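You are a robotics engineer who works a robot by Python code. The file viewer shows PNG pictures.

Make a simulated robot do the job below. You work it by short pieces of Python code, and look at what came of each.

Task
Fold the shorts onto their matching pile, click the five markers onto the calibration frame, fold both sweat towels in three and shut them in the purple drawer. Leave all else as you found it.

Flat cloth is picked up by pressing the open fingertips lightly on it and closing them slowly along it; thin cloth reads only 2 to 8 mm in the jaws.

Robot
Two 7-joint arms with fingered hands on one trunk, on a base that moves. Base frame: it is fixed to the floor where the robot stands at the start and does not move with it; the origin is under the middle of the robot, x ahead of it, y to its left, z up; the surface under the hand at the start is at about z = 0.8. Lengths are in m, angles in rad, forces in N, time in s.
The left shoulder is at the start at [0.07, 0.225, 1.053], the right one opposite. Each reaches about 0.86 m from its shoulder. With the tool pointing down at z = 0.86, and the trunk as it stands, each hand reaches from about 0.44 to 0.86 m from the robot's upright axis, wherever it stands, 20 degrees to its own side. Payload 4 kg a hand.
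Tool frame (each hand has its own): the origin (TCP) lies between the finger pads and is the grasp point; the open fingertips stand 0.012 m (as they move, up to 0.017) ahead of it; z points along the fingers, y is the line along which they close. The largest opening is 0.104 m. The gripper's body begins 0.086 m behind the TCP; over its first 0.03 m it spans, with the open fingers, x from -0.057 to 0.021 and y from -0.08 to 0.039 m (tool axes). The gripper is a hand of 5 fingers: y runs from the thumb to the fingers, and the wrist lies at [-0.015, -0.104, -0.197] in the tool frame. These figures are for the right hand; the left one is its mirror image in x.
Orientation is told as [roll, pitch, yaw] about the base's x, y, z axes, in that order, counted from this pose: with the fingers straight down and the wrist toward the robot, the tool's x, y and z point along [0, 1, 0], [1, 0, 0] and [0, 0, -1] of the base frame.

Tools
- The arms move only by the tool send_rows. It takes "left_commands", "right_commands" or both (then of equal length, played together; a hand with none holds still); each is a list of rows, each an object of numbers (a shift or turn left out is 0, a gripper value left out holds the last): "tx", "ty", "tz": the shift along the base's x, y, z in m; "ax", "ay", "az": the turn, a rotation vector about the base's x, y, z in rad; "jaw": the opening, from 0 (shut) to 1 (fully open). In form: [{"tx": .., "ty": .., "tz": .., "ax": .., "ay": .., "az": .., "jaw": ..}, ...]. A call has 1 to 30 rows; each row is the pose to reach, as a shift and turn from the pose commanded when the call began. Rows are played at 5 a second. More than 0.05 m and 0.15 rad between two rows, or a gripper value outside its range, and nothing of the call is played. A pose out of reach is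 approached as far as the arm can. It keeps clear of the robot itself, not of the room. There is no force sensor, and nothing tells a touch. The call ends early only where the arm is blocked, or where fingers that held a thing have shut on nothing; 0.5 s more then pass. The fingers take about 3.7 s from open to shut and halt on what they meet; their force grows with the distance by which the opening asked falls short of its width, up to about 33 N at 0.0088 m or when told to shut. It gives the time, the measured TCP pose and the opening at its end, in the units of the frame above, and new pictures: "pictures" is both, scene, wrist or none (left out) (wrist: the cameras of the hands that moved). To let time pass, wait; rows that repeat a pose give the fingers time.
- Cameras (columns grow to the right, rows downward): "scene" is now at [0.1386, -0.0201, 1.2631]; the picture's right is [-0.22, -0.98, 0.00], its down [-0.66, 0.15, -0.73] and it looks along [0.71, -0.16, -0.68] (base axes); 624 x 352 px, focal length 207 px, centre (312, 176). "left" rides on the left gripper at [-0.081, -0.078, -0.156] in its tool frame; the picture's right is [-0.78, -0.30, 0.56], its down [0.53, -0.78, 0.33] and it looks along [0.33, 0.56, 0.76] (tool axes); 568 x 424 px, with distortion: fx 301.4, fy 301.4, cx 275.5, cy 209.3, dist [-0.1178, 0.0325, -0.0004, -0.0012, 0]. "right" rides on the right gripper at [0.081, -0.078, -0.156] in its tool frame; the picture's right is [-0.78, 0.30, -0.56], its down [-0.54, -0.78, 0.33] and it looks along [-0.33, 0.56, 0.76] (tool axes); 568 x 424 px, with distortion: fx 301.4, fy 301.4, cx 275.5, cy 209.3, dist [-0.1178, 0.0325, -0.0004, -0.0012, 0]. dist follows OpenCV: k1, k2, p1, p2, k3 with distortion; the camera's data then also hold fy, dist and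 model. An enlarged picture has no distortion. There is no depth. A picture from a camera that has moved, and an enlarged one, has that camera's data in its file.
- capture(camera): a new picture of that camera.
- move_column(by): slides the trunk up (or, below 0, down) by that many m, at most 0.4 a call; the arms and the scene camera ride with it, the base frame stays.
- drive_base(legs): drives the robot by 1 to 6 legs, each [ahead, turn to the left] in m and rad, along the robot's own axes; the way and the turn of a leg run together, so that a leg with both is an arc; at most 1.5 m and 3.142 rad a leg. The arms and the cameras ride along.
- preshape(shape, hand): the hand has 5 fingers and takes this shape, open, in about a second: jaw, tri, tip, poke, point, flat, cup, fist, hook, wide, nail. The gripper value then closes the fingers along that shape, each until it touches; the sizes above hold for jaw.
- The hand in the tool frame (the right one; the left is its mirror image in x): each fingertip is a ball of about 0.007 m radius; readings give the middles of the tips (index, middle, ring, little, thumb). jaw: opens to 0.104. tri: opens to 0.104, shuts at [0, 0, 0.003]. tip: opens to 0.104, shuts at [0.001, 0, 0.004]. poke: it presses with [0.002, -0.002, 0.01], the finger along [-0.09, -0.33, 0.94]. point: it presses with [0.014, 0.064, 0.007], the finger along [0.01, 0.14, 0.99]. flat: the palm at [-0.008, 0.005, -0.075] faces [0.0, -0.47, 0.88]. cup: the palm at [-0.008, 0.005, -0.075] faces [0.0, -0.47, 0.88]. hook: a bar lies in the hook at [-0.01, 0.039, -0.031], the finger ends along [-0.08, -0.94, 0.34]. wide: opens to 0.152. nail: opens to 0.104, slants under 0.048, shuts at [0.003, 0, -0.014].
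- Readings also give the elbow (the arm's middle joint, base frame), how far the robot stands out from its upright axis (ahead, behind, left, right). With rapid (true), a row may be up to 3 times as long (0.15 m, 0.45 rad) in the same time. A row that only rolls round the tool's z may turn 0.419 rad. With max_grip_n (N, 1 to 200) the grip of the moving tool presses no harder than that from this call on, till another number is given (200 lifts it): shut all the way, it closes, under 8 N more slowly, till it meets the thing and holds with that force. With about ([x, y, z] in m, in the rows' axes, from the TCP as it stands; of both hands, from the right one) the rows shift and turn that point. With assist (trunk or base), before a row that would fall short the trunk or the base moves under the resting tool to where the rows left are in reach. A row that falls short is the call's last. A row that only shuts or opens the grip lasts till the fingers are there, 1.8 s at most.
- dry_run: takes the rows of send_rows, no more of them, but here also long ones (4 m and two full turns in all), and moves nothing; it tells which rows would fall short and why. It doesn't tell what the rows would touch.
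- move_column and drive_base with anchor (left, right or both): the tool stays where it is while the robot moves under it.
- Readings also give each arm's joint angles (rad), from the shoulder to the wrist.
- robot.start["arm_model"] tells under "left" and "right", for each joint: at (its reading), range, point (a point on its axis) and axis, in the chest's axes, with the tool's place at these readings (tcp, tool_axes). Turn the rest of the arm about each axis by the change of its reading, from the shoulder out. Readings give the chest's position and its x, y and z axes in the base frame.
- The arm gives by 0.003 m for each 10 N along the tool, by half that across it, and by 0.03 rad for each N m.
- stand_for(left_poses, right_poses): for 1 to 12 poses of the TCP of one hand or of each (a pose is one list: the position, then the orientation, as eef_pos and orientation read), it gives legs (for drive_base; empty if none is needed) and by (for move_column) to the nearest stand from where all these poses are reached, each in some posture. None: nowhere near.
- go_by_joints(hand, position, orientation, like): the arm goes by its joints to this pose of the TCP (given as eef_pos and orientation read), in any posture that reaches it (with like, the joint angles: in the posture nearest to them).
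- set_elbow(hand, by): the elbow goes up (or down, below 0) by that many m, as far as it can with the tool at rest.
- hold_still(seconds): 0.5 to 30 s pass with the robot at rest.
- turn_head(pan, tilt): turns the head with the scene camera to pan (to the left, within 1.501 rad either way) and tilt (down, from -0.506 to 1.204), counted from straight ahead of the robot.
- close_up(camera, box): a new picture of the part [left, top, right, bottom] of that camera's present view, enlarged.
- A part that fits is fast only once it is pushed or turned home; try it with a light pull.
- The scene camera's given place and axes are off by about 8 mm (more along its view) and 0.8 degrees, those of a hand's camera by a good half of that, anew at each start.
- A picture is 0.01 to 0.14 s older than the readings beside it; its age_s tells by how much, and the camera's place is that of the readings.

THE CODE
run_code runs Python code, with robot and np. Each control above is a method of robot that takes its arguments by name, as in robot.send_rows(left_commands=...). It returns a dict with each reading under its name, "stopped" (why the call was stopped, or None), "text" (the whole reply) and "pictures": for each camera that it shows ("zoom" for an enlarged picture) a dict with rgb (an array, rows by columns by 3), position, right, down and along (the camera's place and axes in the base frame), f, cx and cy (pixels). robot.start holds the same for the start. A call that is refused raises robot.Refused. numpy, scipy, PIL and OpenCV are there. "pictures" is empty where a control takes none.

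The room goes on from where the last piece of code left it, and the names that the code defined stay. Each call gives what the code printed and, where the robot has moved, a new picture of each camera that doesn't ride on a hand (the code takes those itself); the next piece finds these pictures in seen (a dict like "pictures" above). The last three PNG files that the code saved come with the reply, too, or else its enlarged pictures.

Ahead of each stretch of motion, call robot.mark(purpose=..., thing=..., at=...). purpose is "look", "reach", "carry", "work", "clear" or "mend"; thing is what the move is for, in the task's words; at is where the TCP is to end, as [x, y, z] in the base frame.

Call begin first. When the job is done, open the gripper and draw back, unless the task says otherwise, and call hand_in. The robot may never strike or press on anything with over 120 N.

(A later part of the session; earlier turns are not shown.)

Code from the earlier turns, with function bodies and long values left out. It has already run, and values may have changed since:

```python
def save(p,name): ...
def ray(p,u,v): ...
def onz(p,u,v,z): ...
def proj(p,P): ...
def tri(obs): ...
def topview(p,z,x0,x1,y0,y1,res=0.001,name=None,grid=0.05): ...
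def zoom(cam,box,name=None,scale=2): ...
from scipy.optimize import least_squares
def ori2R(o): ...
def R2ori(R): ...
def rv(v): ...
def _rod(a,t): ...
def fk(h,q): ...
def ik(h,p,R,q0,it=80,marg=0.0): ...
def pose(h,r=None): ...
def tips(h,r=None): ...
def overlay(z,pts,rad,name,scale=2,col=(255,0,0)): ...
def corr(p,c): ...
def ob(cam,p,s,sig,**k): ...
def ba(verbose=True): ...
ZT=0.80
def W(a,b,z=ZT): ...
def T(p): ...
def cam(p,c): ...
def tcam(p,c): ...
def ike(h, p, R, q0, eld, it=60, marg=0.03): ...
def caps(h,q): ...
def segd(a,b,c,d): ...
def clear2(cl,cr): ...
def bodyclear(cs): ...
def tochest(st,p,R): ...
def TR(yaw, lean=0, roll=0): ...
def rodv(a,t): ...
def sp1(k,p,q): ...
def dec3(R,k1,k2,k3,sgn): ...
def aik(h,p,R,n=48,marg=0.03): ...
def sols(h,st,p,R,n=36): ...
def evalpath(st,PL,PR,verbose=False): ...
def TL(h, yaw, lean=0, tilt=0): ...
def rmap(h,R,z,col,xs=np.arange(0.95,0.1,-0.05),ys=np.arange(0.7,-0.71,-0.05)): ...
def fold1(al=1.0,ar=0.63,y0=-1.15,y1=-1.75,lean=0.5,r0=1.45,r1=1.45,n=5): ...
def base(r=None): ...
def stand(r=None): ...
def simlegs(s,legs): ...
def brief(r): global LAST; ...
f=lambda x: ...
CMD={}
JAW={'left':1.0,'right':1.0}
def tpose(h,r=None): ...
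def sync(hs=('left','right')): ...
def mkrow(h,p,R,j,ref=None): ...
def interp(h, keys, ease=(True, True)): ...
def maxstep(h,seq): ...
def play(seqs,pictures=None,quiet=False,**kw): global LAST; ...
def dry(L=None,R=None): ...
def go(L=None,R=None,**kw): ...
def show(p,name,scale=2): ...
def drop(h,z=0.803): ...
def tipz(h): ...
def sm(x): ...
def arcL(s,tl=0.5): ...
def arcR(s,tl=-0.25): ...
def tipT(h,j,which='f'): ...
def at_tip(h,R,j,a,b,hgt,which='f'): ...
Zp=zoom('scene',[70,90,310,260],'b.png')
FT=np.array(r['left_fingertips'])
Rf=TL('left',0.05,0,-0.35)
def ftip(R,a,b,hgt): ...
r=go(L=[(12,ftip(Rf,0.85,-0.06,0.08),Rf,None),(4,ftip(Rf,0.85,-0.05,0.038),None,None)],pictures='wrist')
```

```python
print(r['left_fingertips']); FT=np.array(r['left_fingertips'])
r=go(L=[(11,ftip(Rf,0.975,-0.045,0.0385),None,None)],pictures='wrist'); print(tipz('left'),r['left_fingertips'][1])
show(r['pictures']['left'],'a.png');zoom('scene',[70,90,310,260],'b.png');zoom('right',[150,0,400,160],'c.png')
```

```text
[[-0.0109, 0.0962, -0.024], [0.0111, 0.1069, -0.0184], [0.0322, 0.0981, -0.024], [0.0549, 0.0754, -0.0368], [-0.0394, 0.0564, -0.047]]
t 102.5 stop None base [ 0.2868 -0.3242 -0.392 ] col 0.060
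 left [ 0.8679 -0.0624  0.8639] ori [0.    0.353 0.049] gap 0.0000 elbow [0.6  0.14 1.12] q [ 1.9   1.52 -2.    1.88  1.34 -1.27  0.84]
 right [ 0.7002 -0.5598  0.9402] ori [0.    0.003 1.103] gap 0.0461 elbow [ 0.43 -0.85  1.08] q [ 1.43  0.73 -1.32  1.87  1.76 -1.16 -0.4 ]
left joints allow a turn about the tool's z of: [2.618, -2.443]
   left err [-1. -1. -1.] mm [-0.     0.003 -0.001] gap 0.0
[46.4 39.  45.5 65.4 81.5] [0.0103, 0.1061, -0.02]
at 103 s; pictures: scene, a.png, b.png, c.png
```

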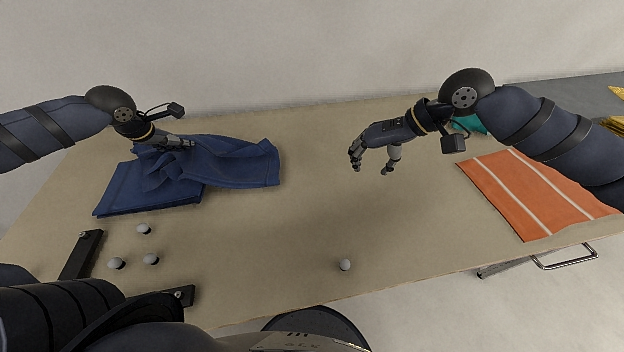

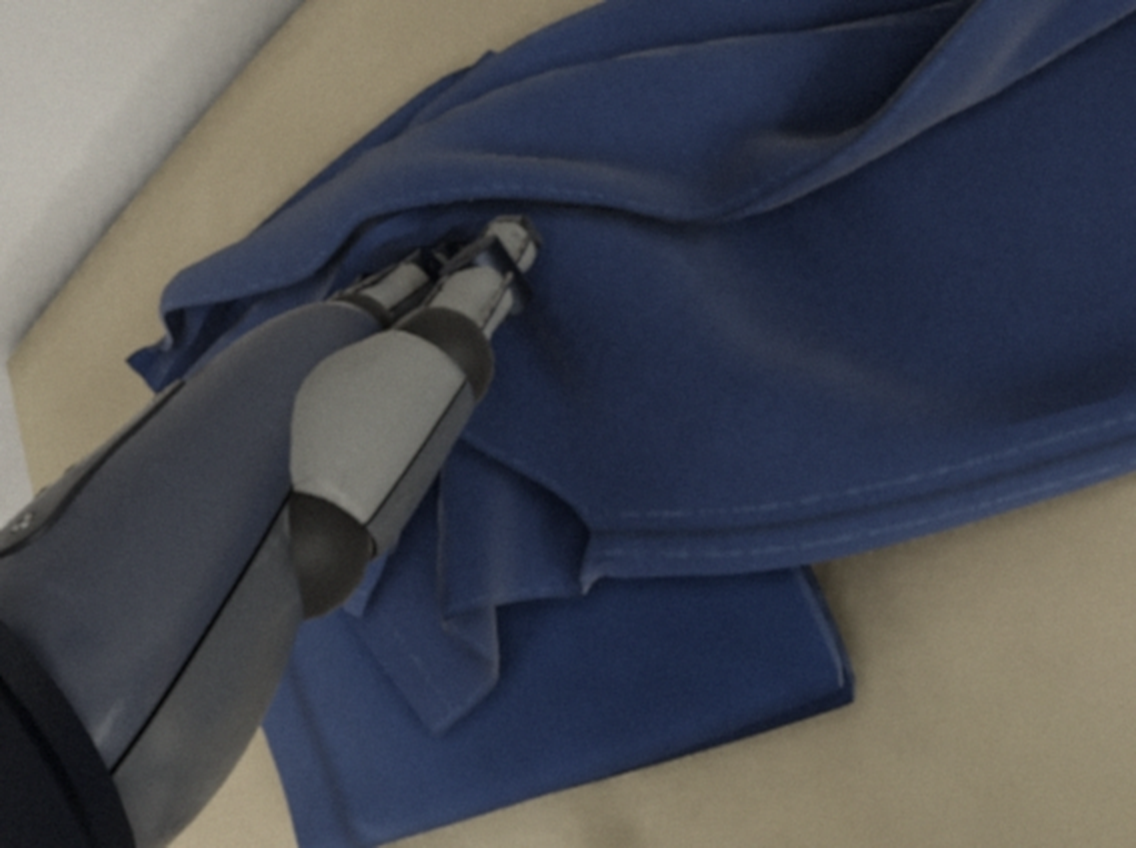

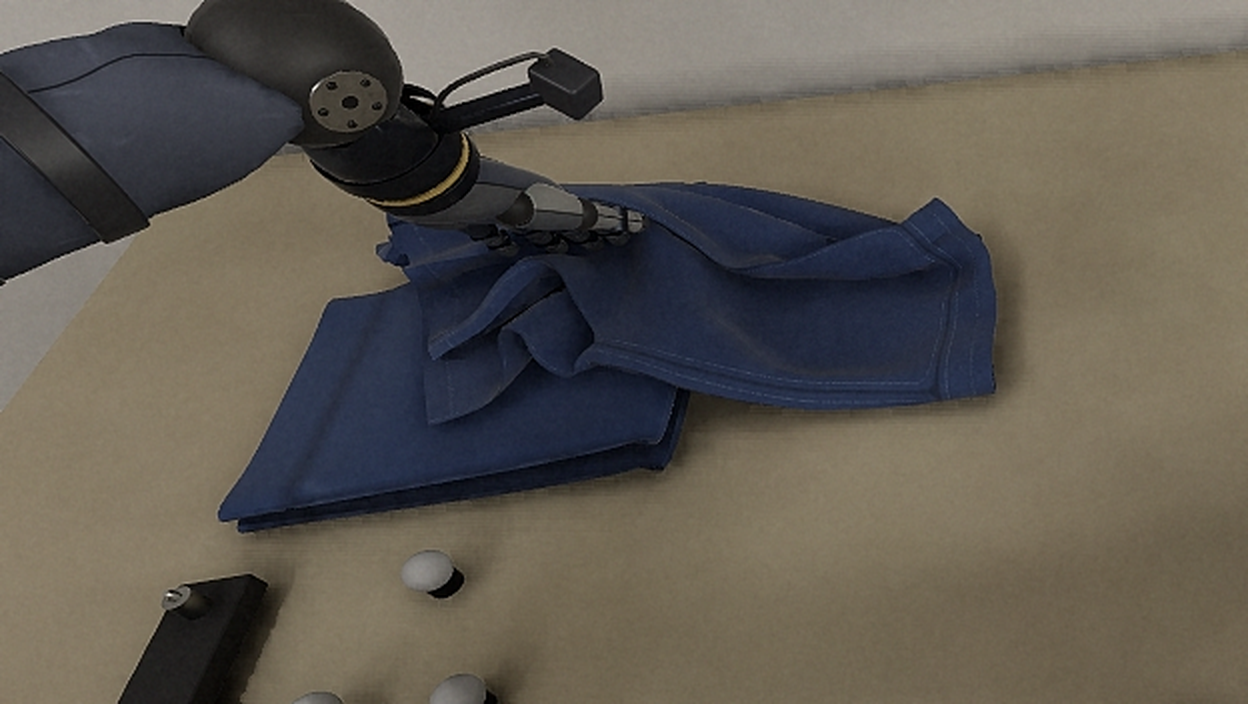

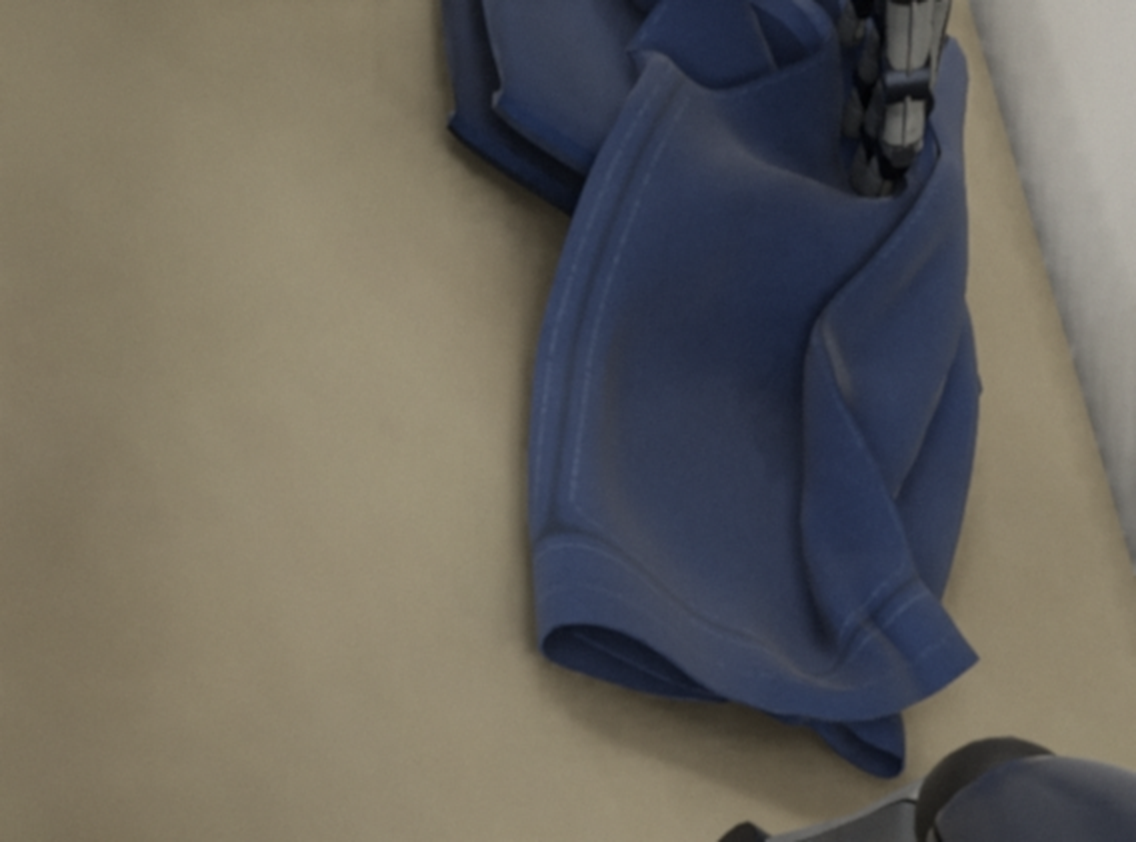

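```python
robot.mark(purpose='mend',thing='shorts',at=W(0.85,0.04,0.86).tolist())
r=go(L=[(3,CMD['left'][0]+[-0.012,0,0.035],None,None),(5,(0.83,-0.06,0.97),TL('left',-0.1,0,-0.1),None)],quiet=True)
r=robot.preshape(shape='jaw',hand='left'); LAST=r; JAW['left']=1.0
s0=base(); goal=np.array([0.288,-0.16,-0.2])
mk=lambda x:[[x[0],-0.8],[0,x[1]],[x[2],-0.15]]
x=least_squares(lambda x: simlegs(s0,mk(x))-goal,[-0.2,1.2,0.15]).x; legs=mk(x); print(legs)
r=brief(robot.drive_base(legs=[[float(a),float(b)] for a,b in legs])); sync()
Zp=zoom('scene',[130,80,400,260],'b.png')
topview(tcam(Zp,'scene'),0.838,0.7,1.2,-0.45,0.25,0.0006,'c.png',0.05)
```

```text
left err [-0.1 -0.8 -0.9] mm [ 0.007 -0.003  0.003] gap 0.0
[[np.float64(-0.2707591033057959), -0.8], [0, np.float64(1.1420000000000001)], [np.float64(0.18797535093846626), -0.15]]
t 113.2 stop None base [ 0.2933 -0.1598 -0.173 ] col 0.061
 left [0.7644 0.2203 0.9692] ori [0.005 0.1   0.124] gap 0.0994 elbow [0.43 0.38 1.09] q [ 2.17  1.75 -1.88  2.18  1.28 -1.45  0.72]
 right [ 0.746  -0.2952  0.9406] ori [-0.002  0.     1.32 ] gap 0.0461 elbow [ 0.54 -0.64  1.08] q [ 1.43  0.73 -1.32  1.87  1.75 -1.15 -0.4 ]
at 113 s; pictures: scene, b.png, c.png
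```

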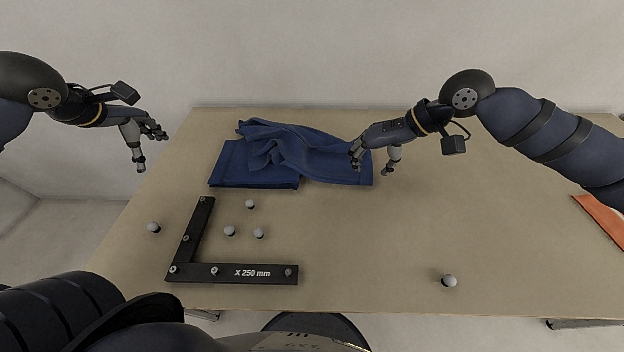

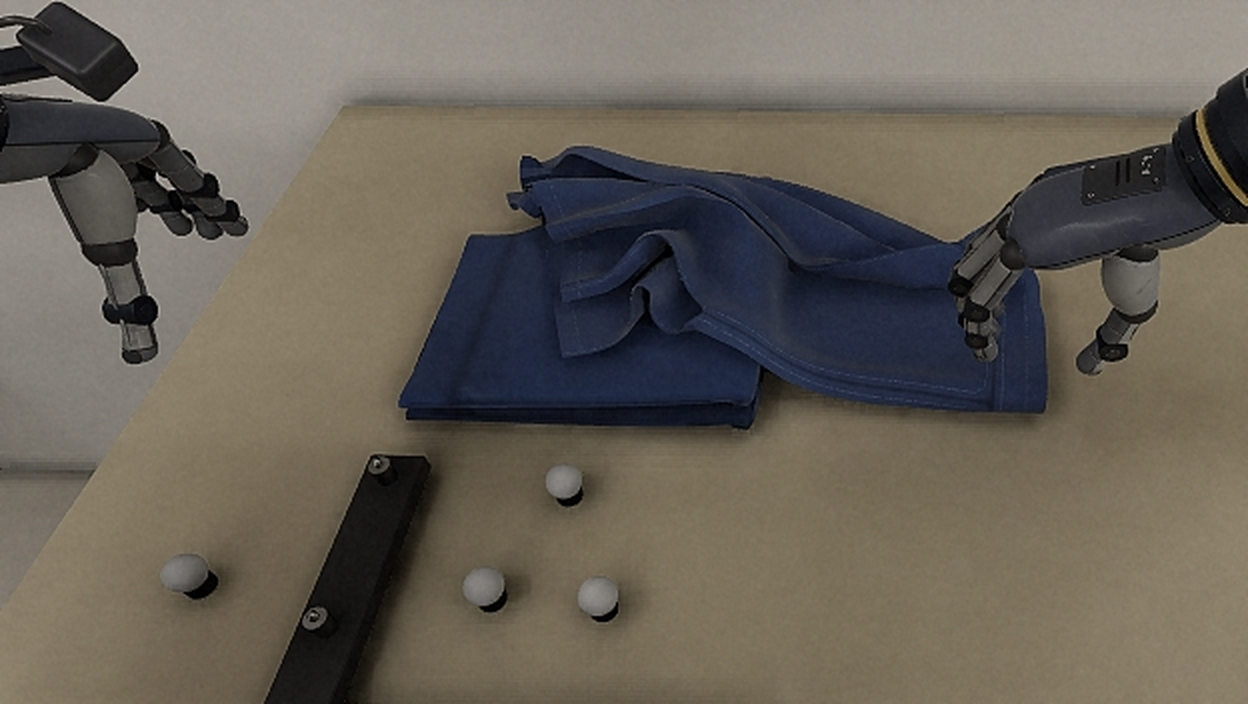

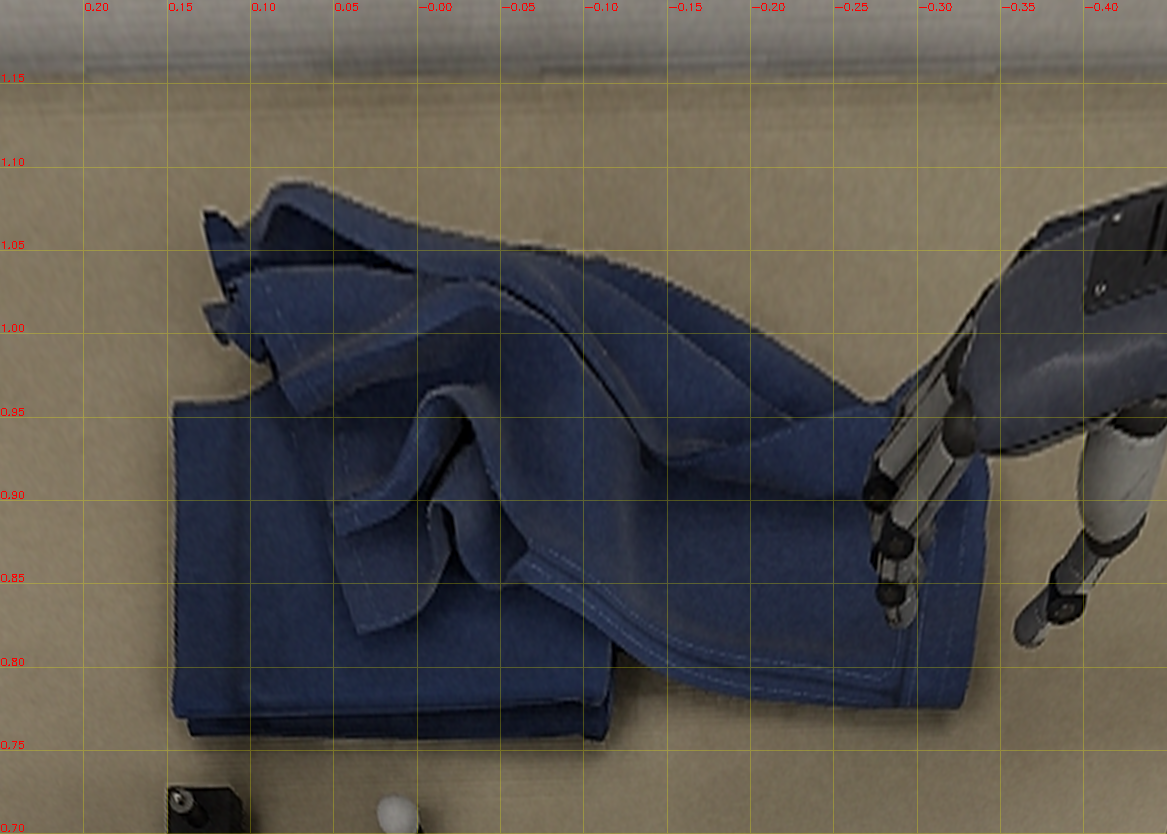

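```python
tc=tcam(Zp,'scene')
print([onz(tc,u/2,v/2,z) for u,v,z in[(1045,412,0.808),(990,412,0.808),(562,357,0.833),(562,302,0.836),(399,406,0.821),(756,403,0.826)]])
RLc=TL('left',0.1,0,-0.02);RRc=TL('right',0.0,0,0.06)
robot.mark(purpose='mend',thing='shorts',at=W(0.89,0.025,0.845).tolist())
r=go(L=[(11,(0.885,0.035,0.9),RLc,0.63),(3,(0.89,0.025,0.875),None,None)],R=[(11,(0.815,-0.315,0.885),RRc,0.55),(3,(0.82,-0.315,0.855),None,None)],pictures='wrist')
overlay(cam(r['pictures']['left'],'left'),drop('left',0.836),0.004,'a.png');overlay(cam(r['pictures']['right'],'right'),drop('right',0.803),0.004,'b.png')
```

```text
[array([ 0.7977, -0.3378,  0.808 ]), array([ 0.7967, -0.2952,  0.808 ]), array([0.8236, 0.0371, 0.833 ]), array([0.8797, 0.0482, 0.836 ]), array([0.7825, 0.1548, 0.821 ]), array([ 0.7877, -0.1153,  0.826 ])]
t 117.6 stop None base [ 0.2933 -0.1598 -0.173 ] col 0.062
 left [0.8909 0.0259 0.8746] ori [-0.003  0.023  0.102] gap 0.0673 elbow [0.63 0.29 1.16] q [ 1.83  1.01 -2.02  1.96  0.97 -1.13  1.42]
 right [ 0.82   -0.3148  0.8547] ori [-0.002 -0.058 -0.   ] gap 0.0562 elbow [ 0.56 -0.61  1.04] q [ 1.31  0.61 -1.48  1.96  0.69 -1.33  1.24]
left joints allow a turn about the tool's z of: [3.665, -2.094] right joints allow a turn about the tool's z of: [1.92, -3.665]
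   left err [ 0.9  0.9 -0.4] mm [-0.003  0.003  0.002] gap 0.0673
   right err [ 0.   0.2 -0.3] mm [-0.002  0.002 -0.   ] gap 0.0562
at 118 s; pictures: scene, a.png, b.png
```

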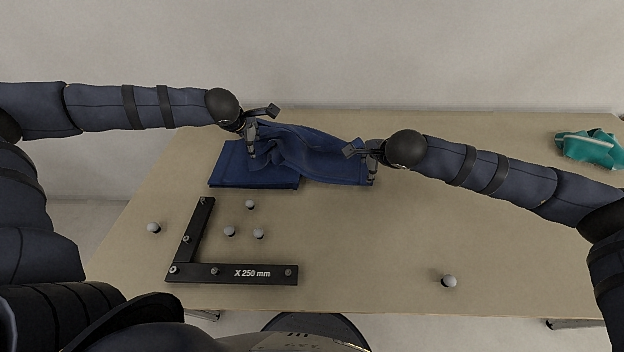

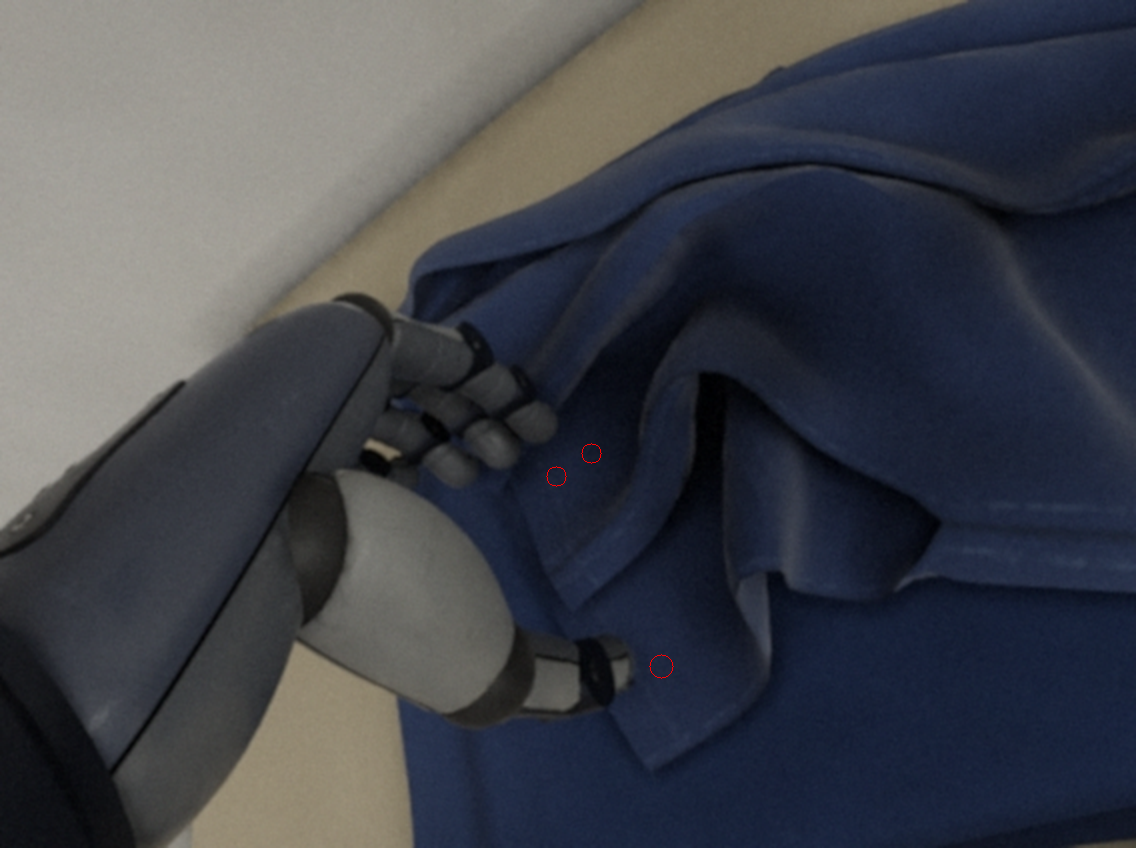

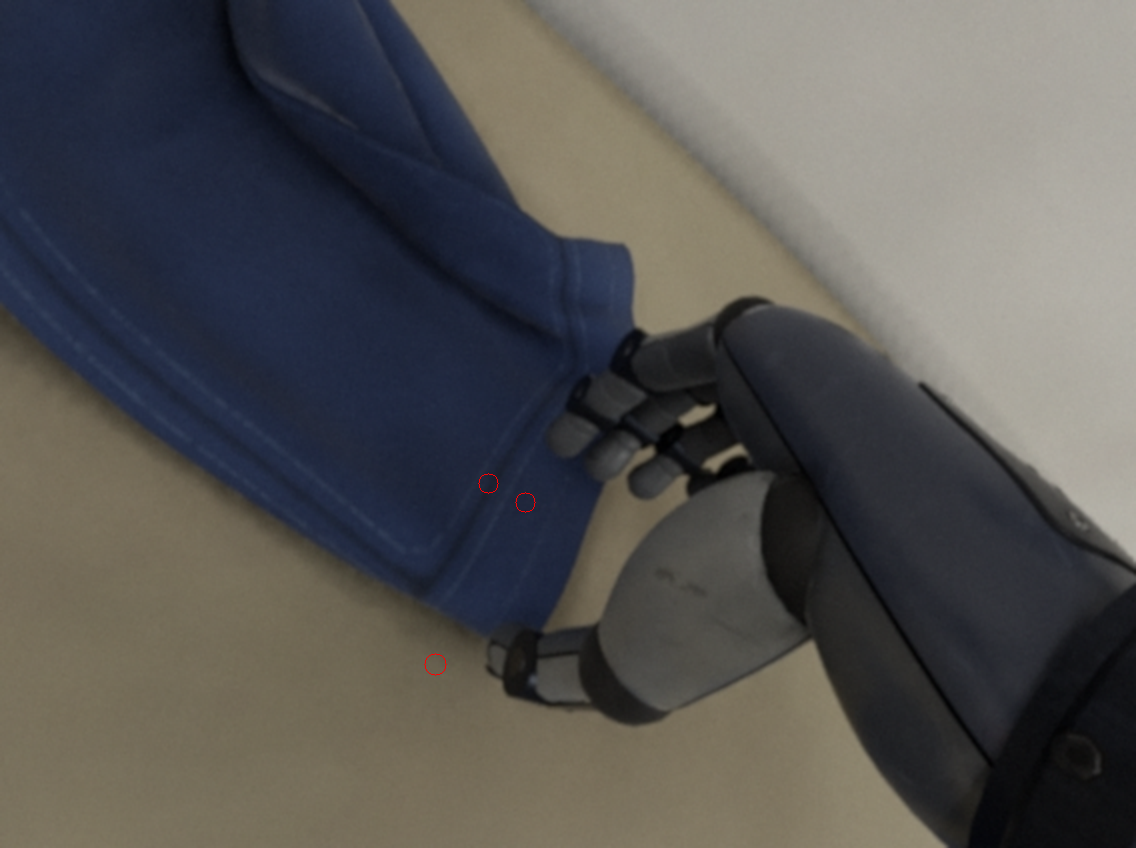

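```python
RRc=TL('right',0.0,0,0.085)
pr=at_tip('right',RRc,0.55,0.787,-0.315,-0.0008,'t')
r=go(L=[(5,(0.888,0.03,0.849),None,None)],R=[(5,pr,RRc,None)],quiet=True); print(tipz('left'),tipz('right'))
for i in range(5):
    e=tpose('left')[0][2]-CMD['left'][0][2]
    if e>0.0012: break
    r=go(L=[(1,CMD['left'][0]-[0,0,0.0025],None,None)],quiet=True); print(tipz('left'))
show(robot.capture(camera='left')['pictures']['left'],'a.png');show(robot.capture(camera='right')['pictures']['right'],'b.png')
```

```text
left err [0.5 0.4 0.5] mm [-0.003 -0.001  0.   ] gap 0.0677
   right err [ 0.7 -0.2  2.5] mm [-0.002  0.001 -0.   ] gap 0.0569
[37.8 37.3 41.7 54.  40.1] [ 6.6  7.1 11.7 22.8  2.6]
   left err [1.  0.3 1.9] mm [-0.004 -0.004  0.   ] gap 0.0673
[36.8 36.3 40.7 53.  38.9]
at 120 s; pictures: scene, a.png, b.png
```

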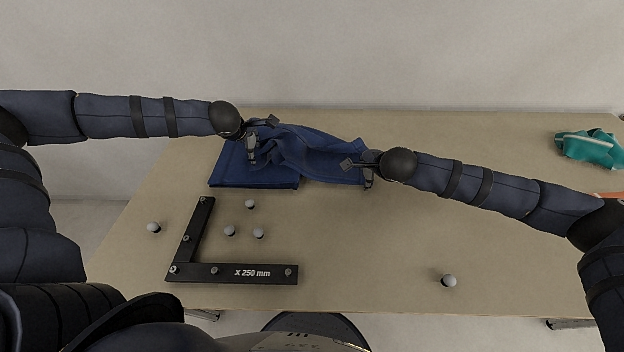

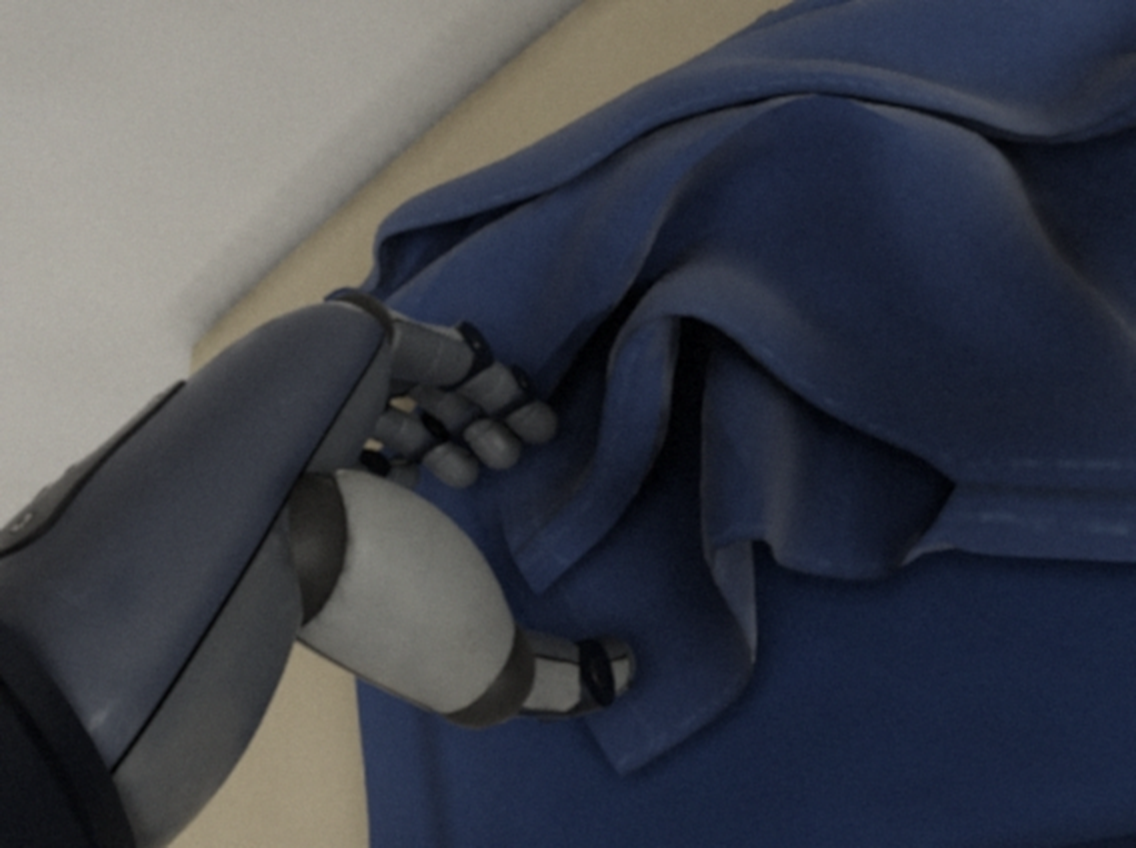

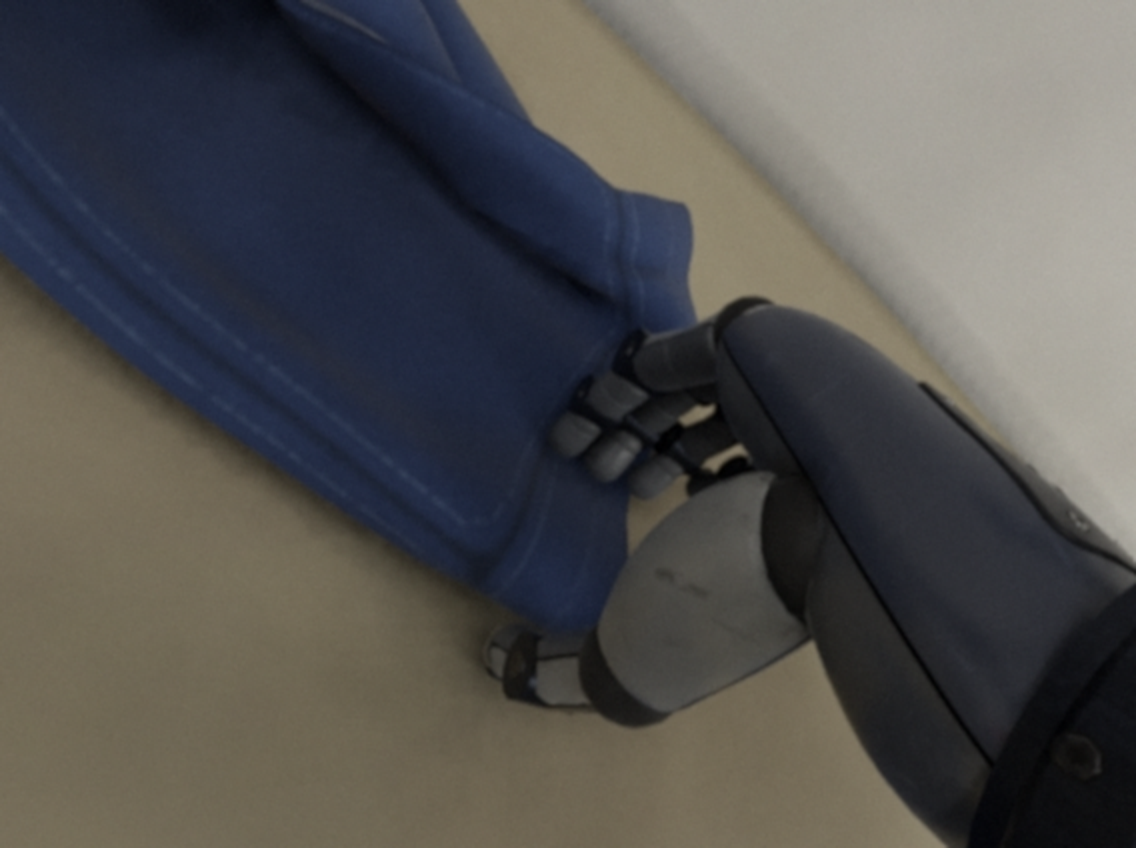

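```python
pl=CMD['left'][0].copy();pr=CMD['right'][0].copy()
r=go(L=[(2,pl-[0,0,0.003],TL('left',0.1,0,0.06),None)],R=[(2,pr+[0,0,0.0003],TL('right',0,0,0.11),None)],quiet=True); print(tipz('left'),tipz('right'))
r=go(L=[(15,pl-[0.005,0,0.0035],None,0.0),(2,None,None,None)],R=[(15,pr+[0.012,0,0.0005],None,0.0),(2,None,None,None)],pictures='wrist'); print(tipz('left'),tipz('right'))
show(r['pictures']['left'],'a.png');show(r['pictures']['right'],'b.png');zoom('scene',[200,110,400,210],'c.png')
```

```text
left err [ 0.6 -0.5  3.6] mm [ 0.002  0.004 -0.002] gap 0.0666
   right err [ 0.  -0.5  3.1] mm [0.    0.    0.004] gap 0.0569
[38.  38.  42.4 54.9 34.6] [ 8.8  8.9 13.5 24.6  1.9]
t 126.3 stop None base [ 0.2933 -0.1598 -0.173 ] col 0.061
 left [0.8846 0.0297 0.8462] ori [ 0.    -0.068  0.096] gap 0.0072 elbow [0.63 0.29 1.14] q [ 1.76  1.03 -2.07  2.02  0.75 -1.1   1.56]
 right [ 0.8347 -0.3158  0.815 ] ori [-0.002 -0.115  0.002] gap 0.0101 elbow [ 0.56 -0.6   1.02] q [ 1.24  0.59 -1.54  1.89  0.54 -1.23  1.28]
left joints allow a turn about the tool's z of: [0.698, -1.92] right joints allow a turn about the tool's z of: [2.094, -3.665]
   left err [ 1.6 -0.3  3.2] mm [ 0.001 -0.008 -0.004] gap 0.0072
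   right err [-0.  -0.8  2.2] mm [-0.002 -0.005  0.002] gap 0.0101
[35.5 36.7 39.6 50.7 40.8] [ 5.4  6.5  7.8 20.9  9.5]
at 127 s; pictures: scene, a.png, b.png, c.png
```

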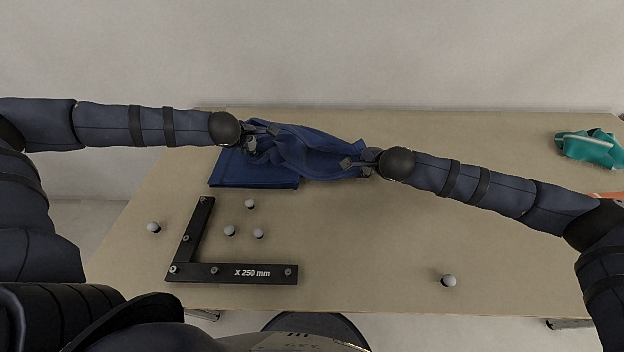

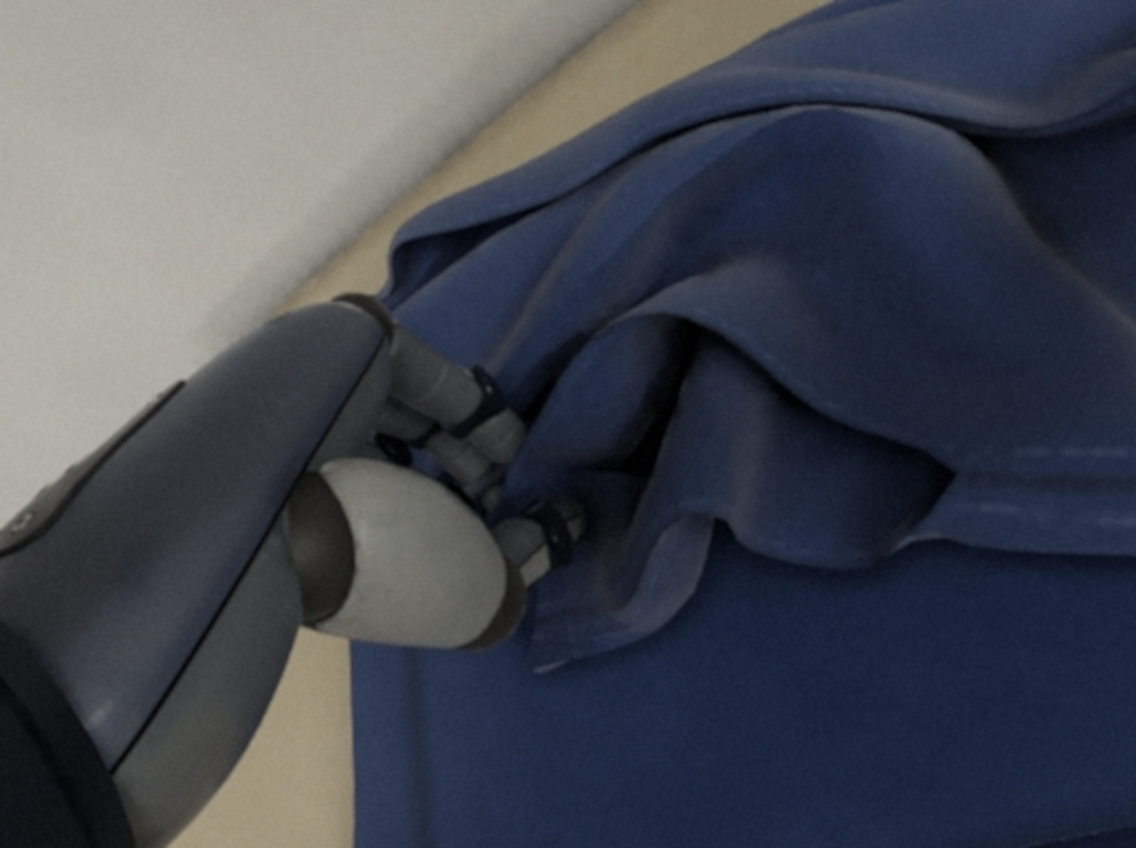

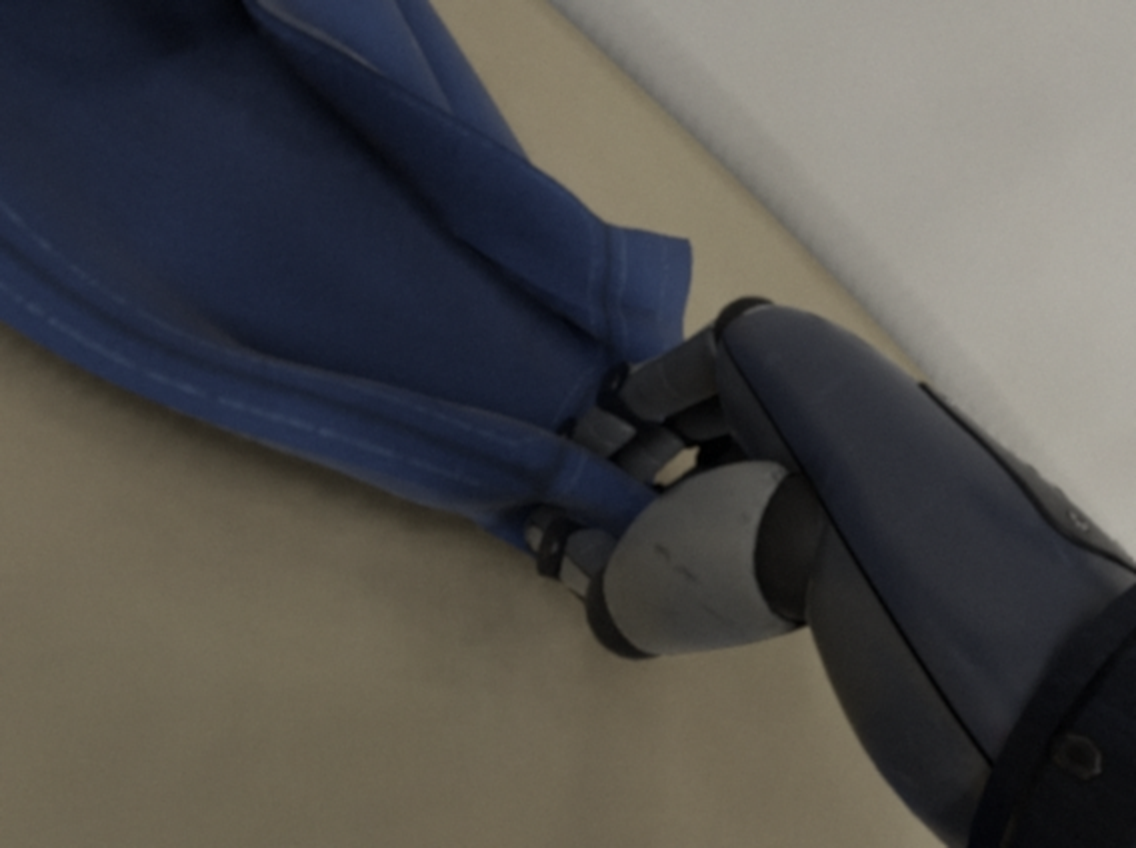

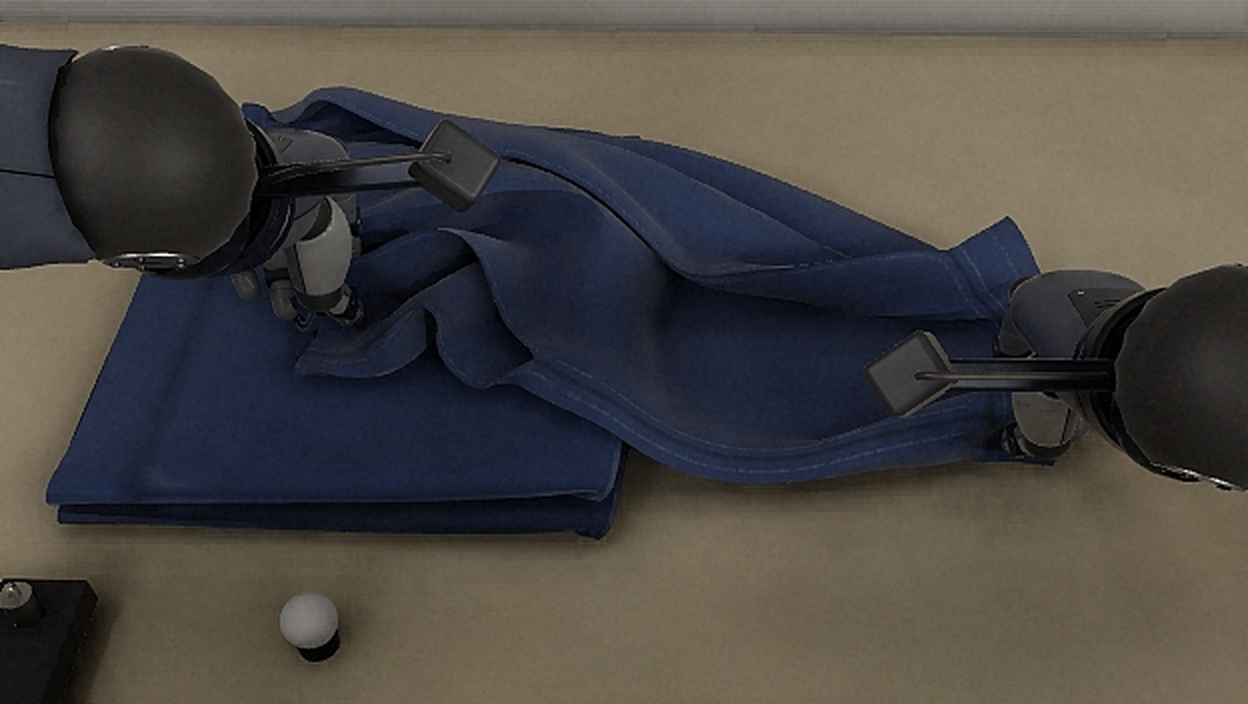

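```python
robot.mark(purpose='mend',thing='shorts',at=W(1.07,0.05,1.16).tolist())
r=go(L=[(3,(0.886,0.032,0.872),None,None),(6,(0.9,0.05,0.95),TL('left',0,0,0.1),None)],R=[(3,(0.84,-0.316,0.845),None,None),(6,(0.88,-0.335,0.95),TL('right',0,0,0.1),None)],pictures='wrist')
show(r['pictures']['left'],'a.png');show(r['pictures']['right'],'b.png');zoom('scene',[180,70,420,210],'c.png')
```

```text
t 129.1 stop None base [ 0.2933 -0.1598 -0.173 ] col 0.061
 left [0.9012 0.0508 0.9494] ori [-0.    -0.098  0.004] gap 0.0050 elbow [0.6  0.31 1.17] q [ 1.98  1.13 -1.99  2.01  1.01 -1.11  1.21]
 right [ 0.8804 -0.3349  0.9502] ori [-0.002 -0.103  0.002] gap 0.0083 elbow [ 0.58 -0.6   1.09] q [ 1.48  0.58 -1.38  1.78  0.88 -1.32  1.05]
left joints allow a turn about the tool's z of: [3.665, -2.094] right joints allow a turn about the tool's z of: [2.618, -2.618]
   left err [ 1.2  0.8 -0.6] mm [-0.     0.002  0.004] gap 0.005
   right err [0.4 0.1 0.2] mm [-0.002 -0.003  0.002] gap 0.0083
at 129 s; pictures: scene, a.png, b.png, c.png
```

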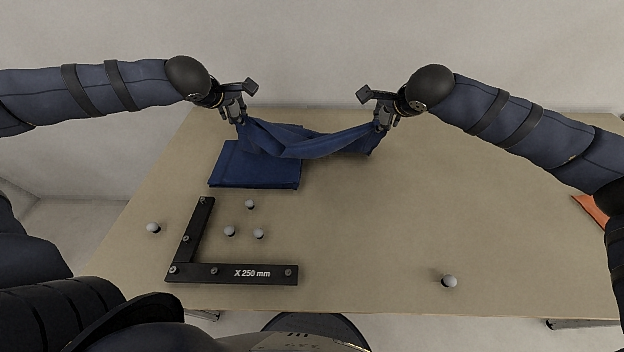

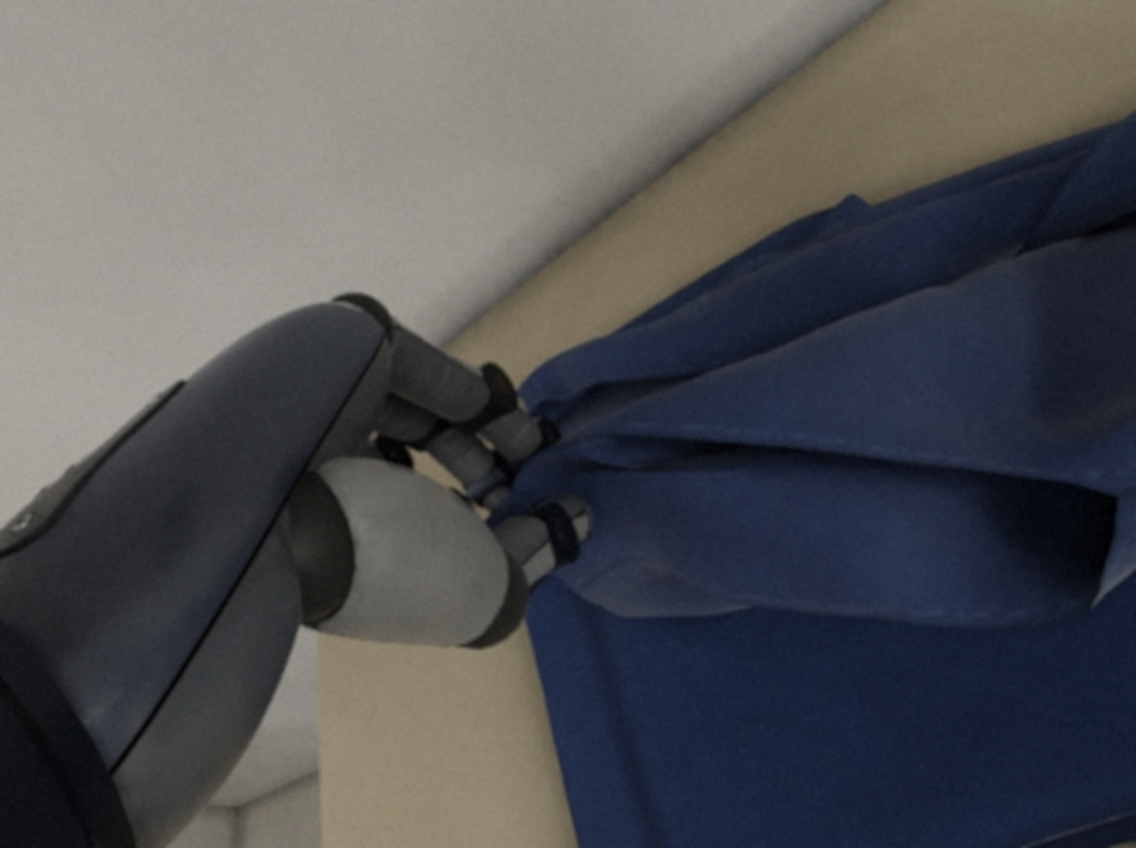

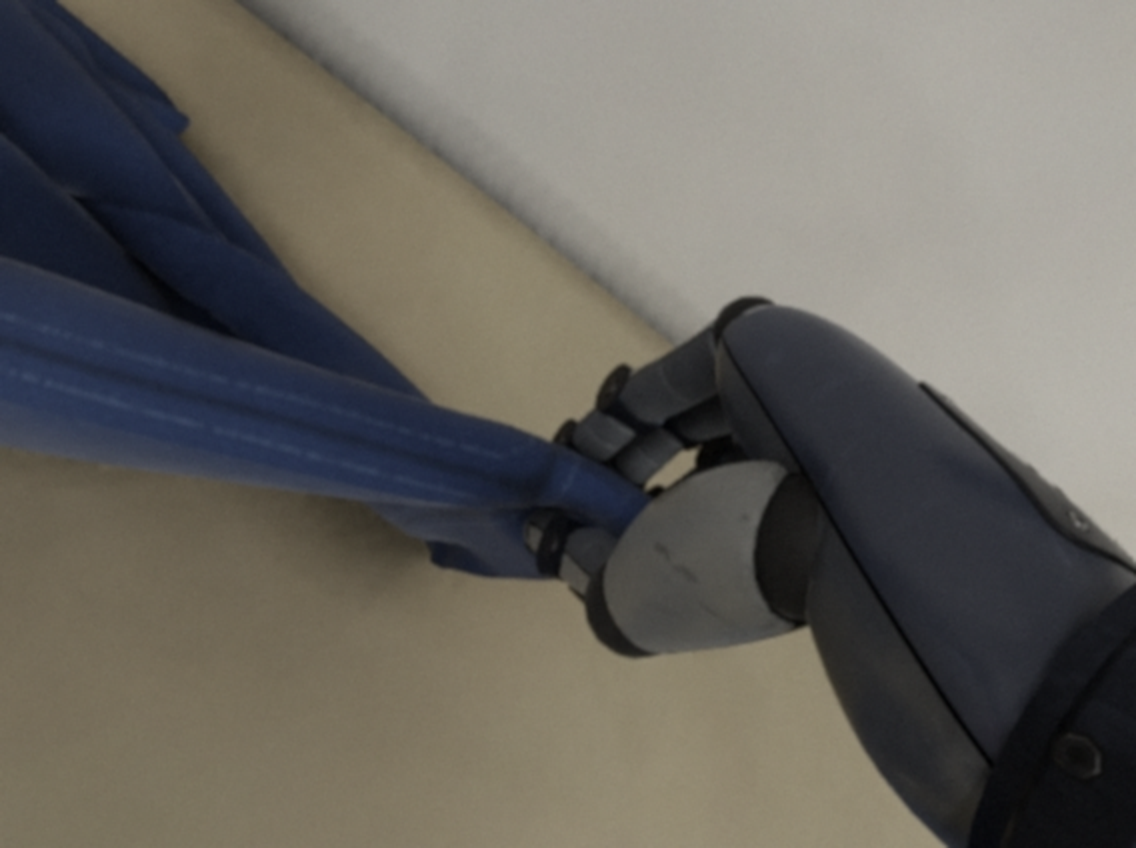

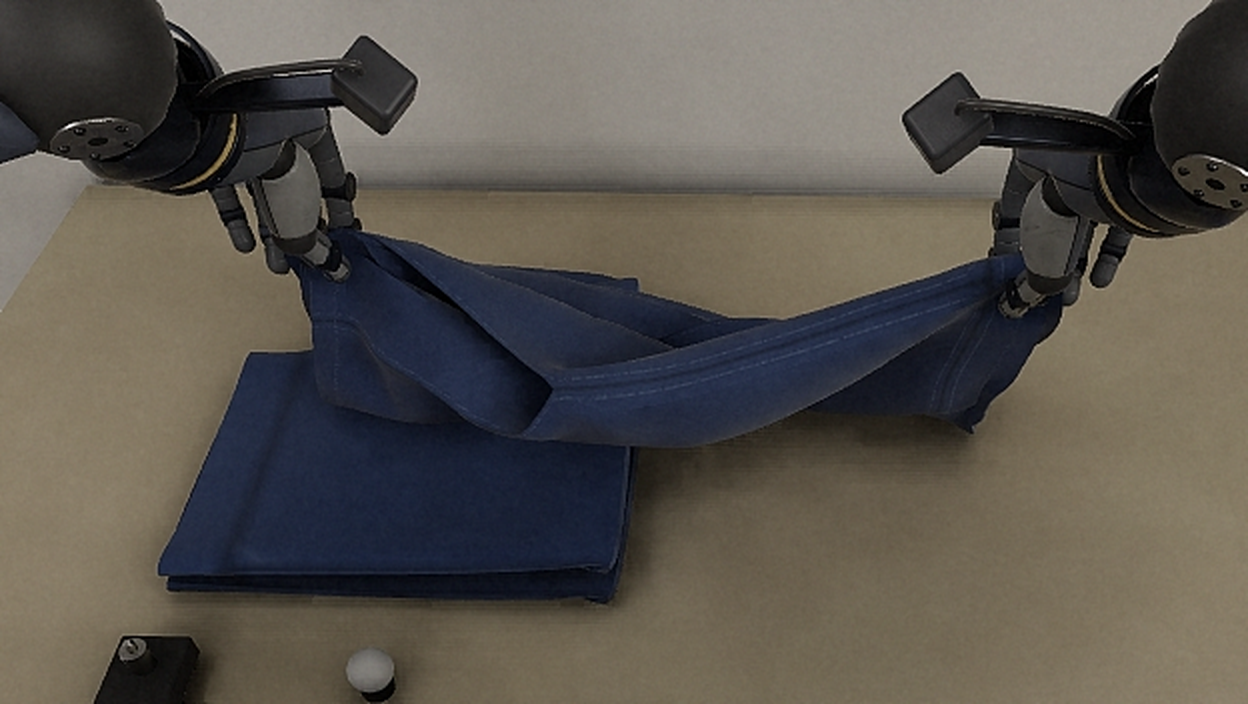

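```python
dry([((0.98,0.06,1.08),TL('left',0,0,0.4)),((1.06,0.065,1.17),TL('left',0,0,0.7))],[((0.98,-0.335,1.08),TL('right',0,0,0.4)),((1.06,-0.335,1.17),TL('right',0,0,0.7))])
r=go(L=[(6,(0.97,0.06,1.08),TL('left',0,0,0.4),None),(7,(1.055,0.065,1.17),TL('left',0,0,0.7),None)],R=[(6,(0.97,-0.336,1.08),TL('right',0,0,0.4),None),(7,(1.055,-0.337,1.17),TL('right',0,0,0.7),None)],pictures='wrist')
show(r['pictures']['left'],'a.png');show(r['pictures']['right'],'b.png');zoom('scene',[180,0,420,200],'c.png')
```

```text
every row is in reach
left fingertips at the last pose, as now bent (base frame): [[1.062, -0.181, 1.175], [1.061, -0.161, 1.174], [1.06, -0.144, 1.173], [1.057, -0.127, 1.185], [1.048, -0.176, 1.171]]
right fingertips at the last pose, as now bent (base frame): [[0.976, -0.558, 1.177], [0.97, -0.574, 1.174], [0.96, -0.589, 1.174], [0.95, -0.602, 1.185], [0.96, -0.557, 1.17]]
t 133.2 stop None base [ 0.2933 -0.1598 -0.173 ] col 0.061
 left [1.0559 0.0657 1.1686] ori [ 0.004 -0.695 -0.005] gap 0.0032 elbow [0.62 0.28 1.21] q [ 2.08  0.99 -1.85  1.62  0.72 -0.86  1.18]
 right [ 1.0558 -0.3374  1.1693] ori [ 0.003 -0.698 -0.007] gap 0.0076 elbow [ 0.62 -0.53  1.15] q [ 1.67  0.34 -1.28  1.24  0.58 -0.92  0.93]
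left joints allow a turn about the tool's z of: [0.524, -2.443] right joints allow a turn about the tool's z of: [1.396, -1.396]
   left err [ 0.9  0.7 -1.4] mm [ 0.003  0.005 -0.002] gap 0.0032
   right err [ 0.8 -0.4 -0.7] mm [ 0.002  0.002 -0.005] gap 0.0076
at 135 s; pictures: scene, a.png, b.png, c.png
```

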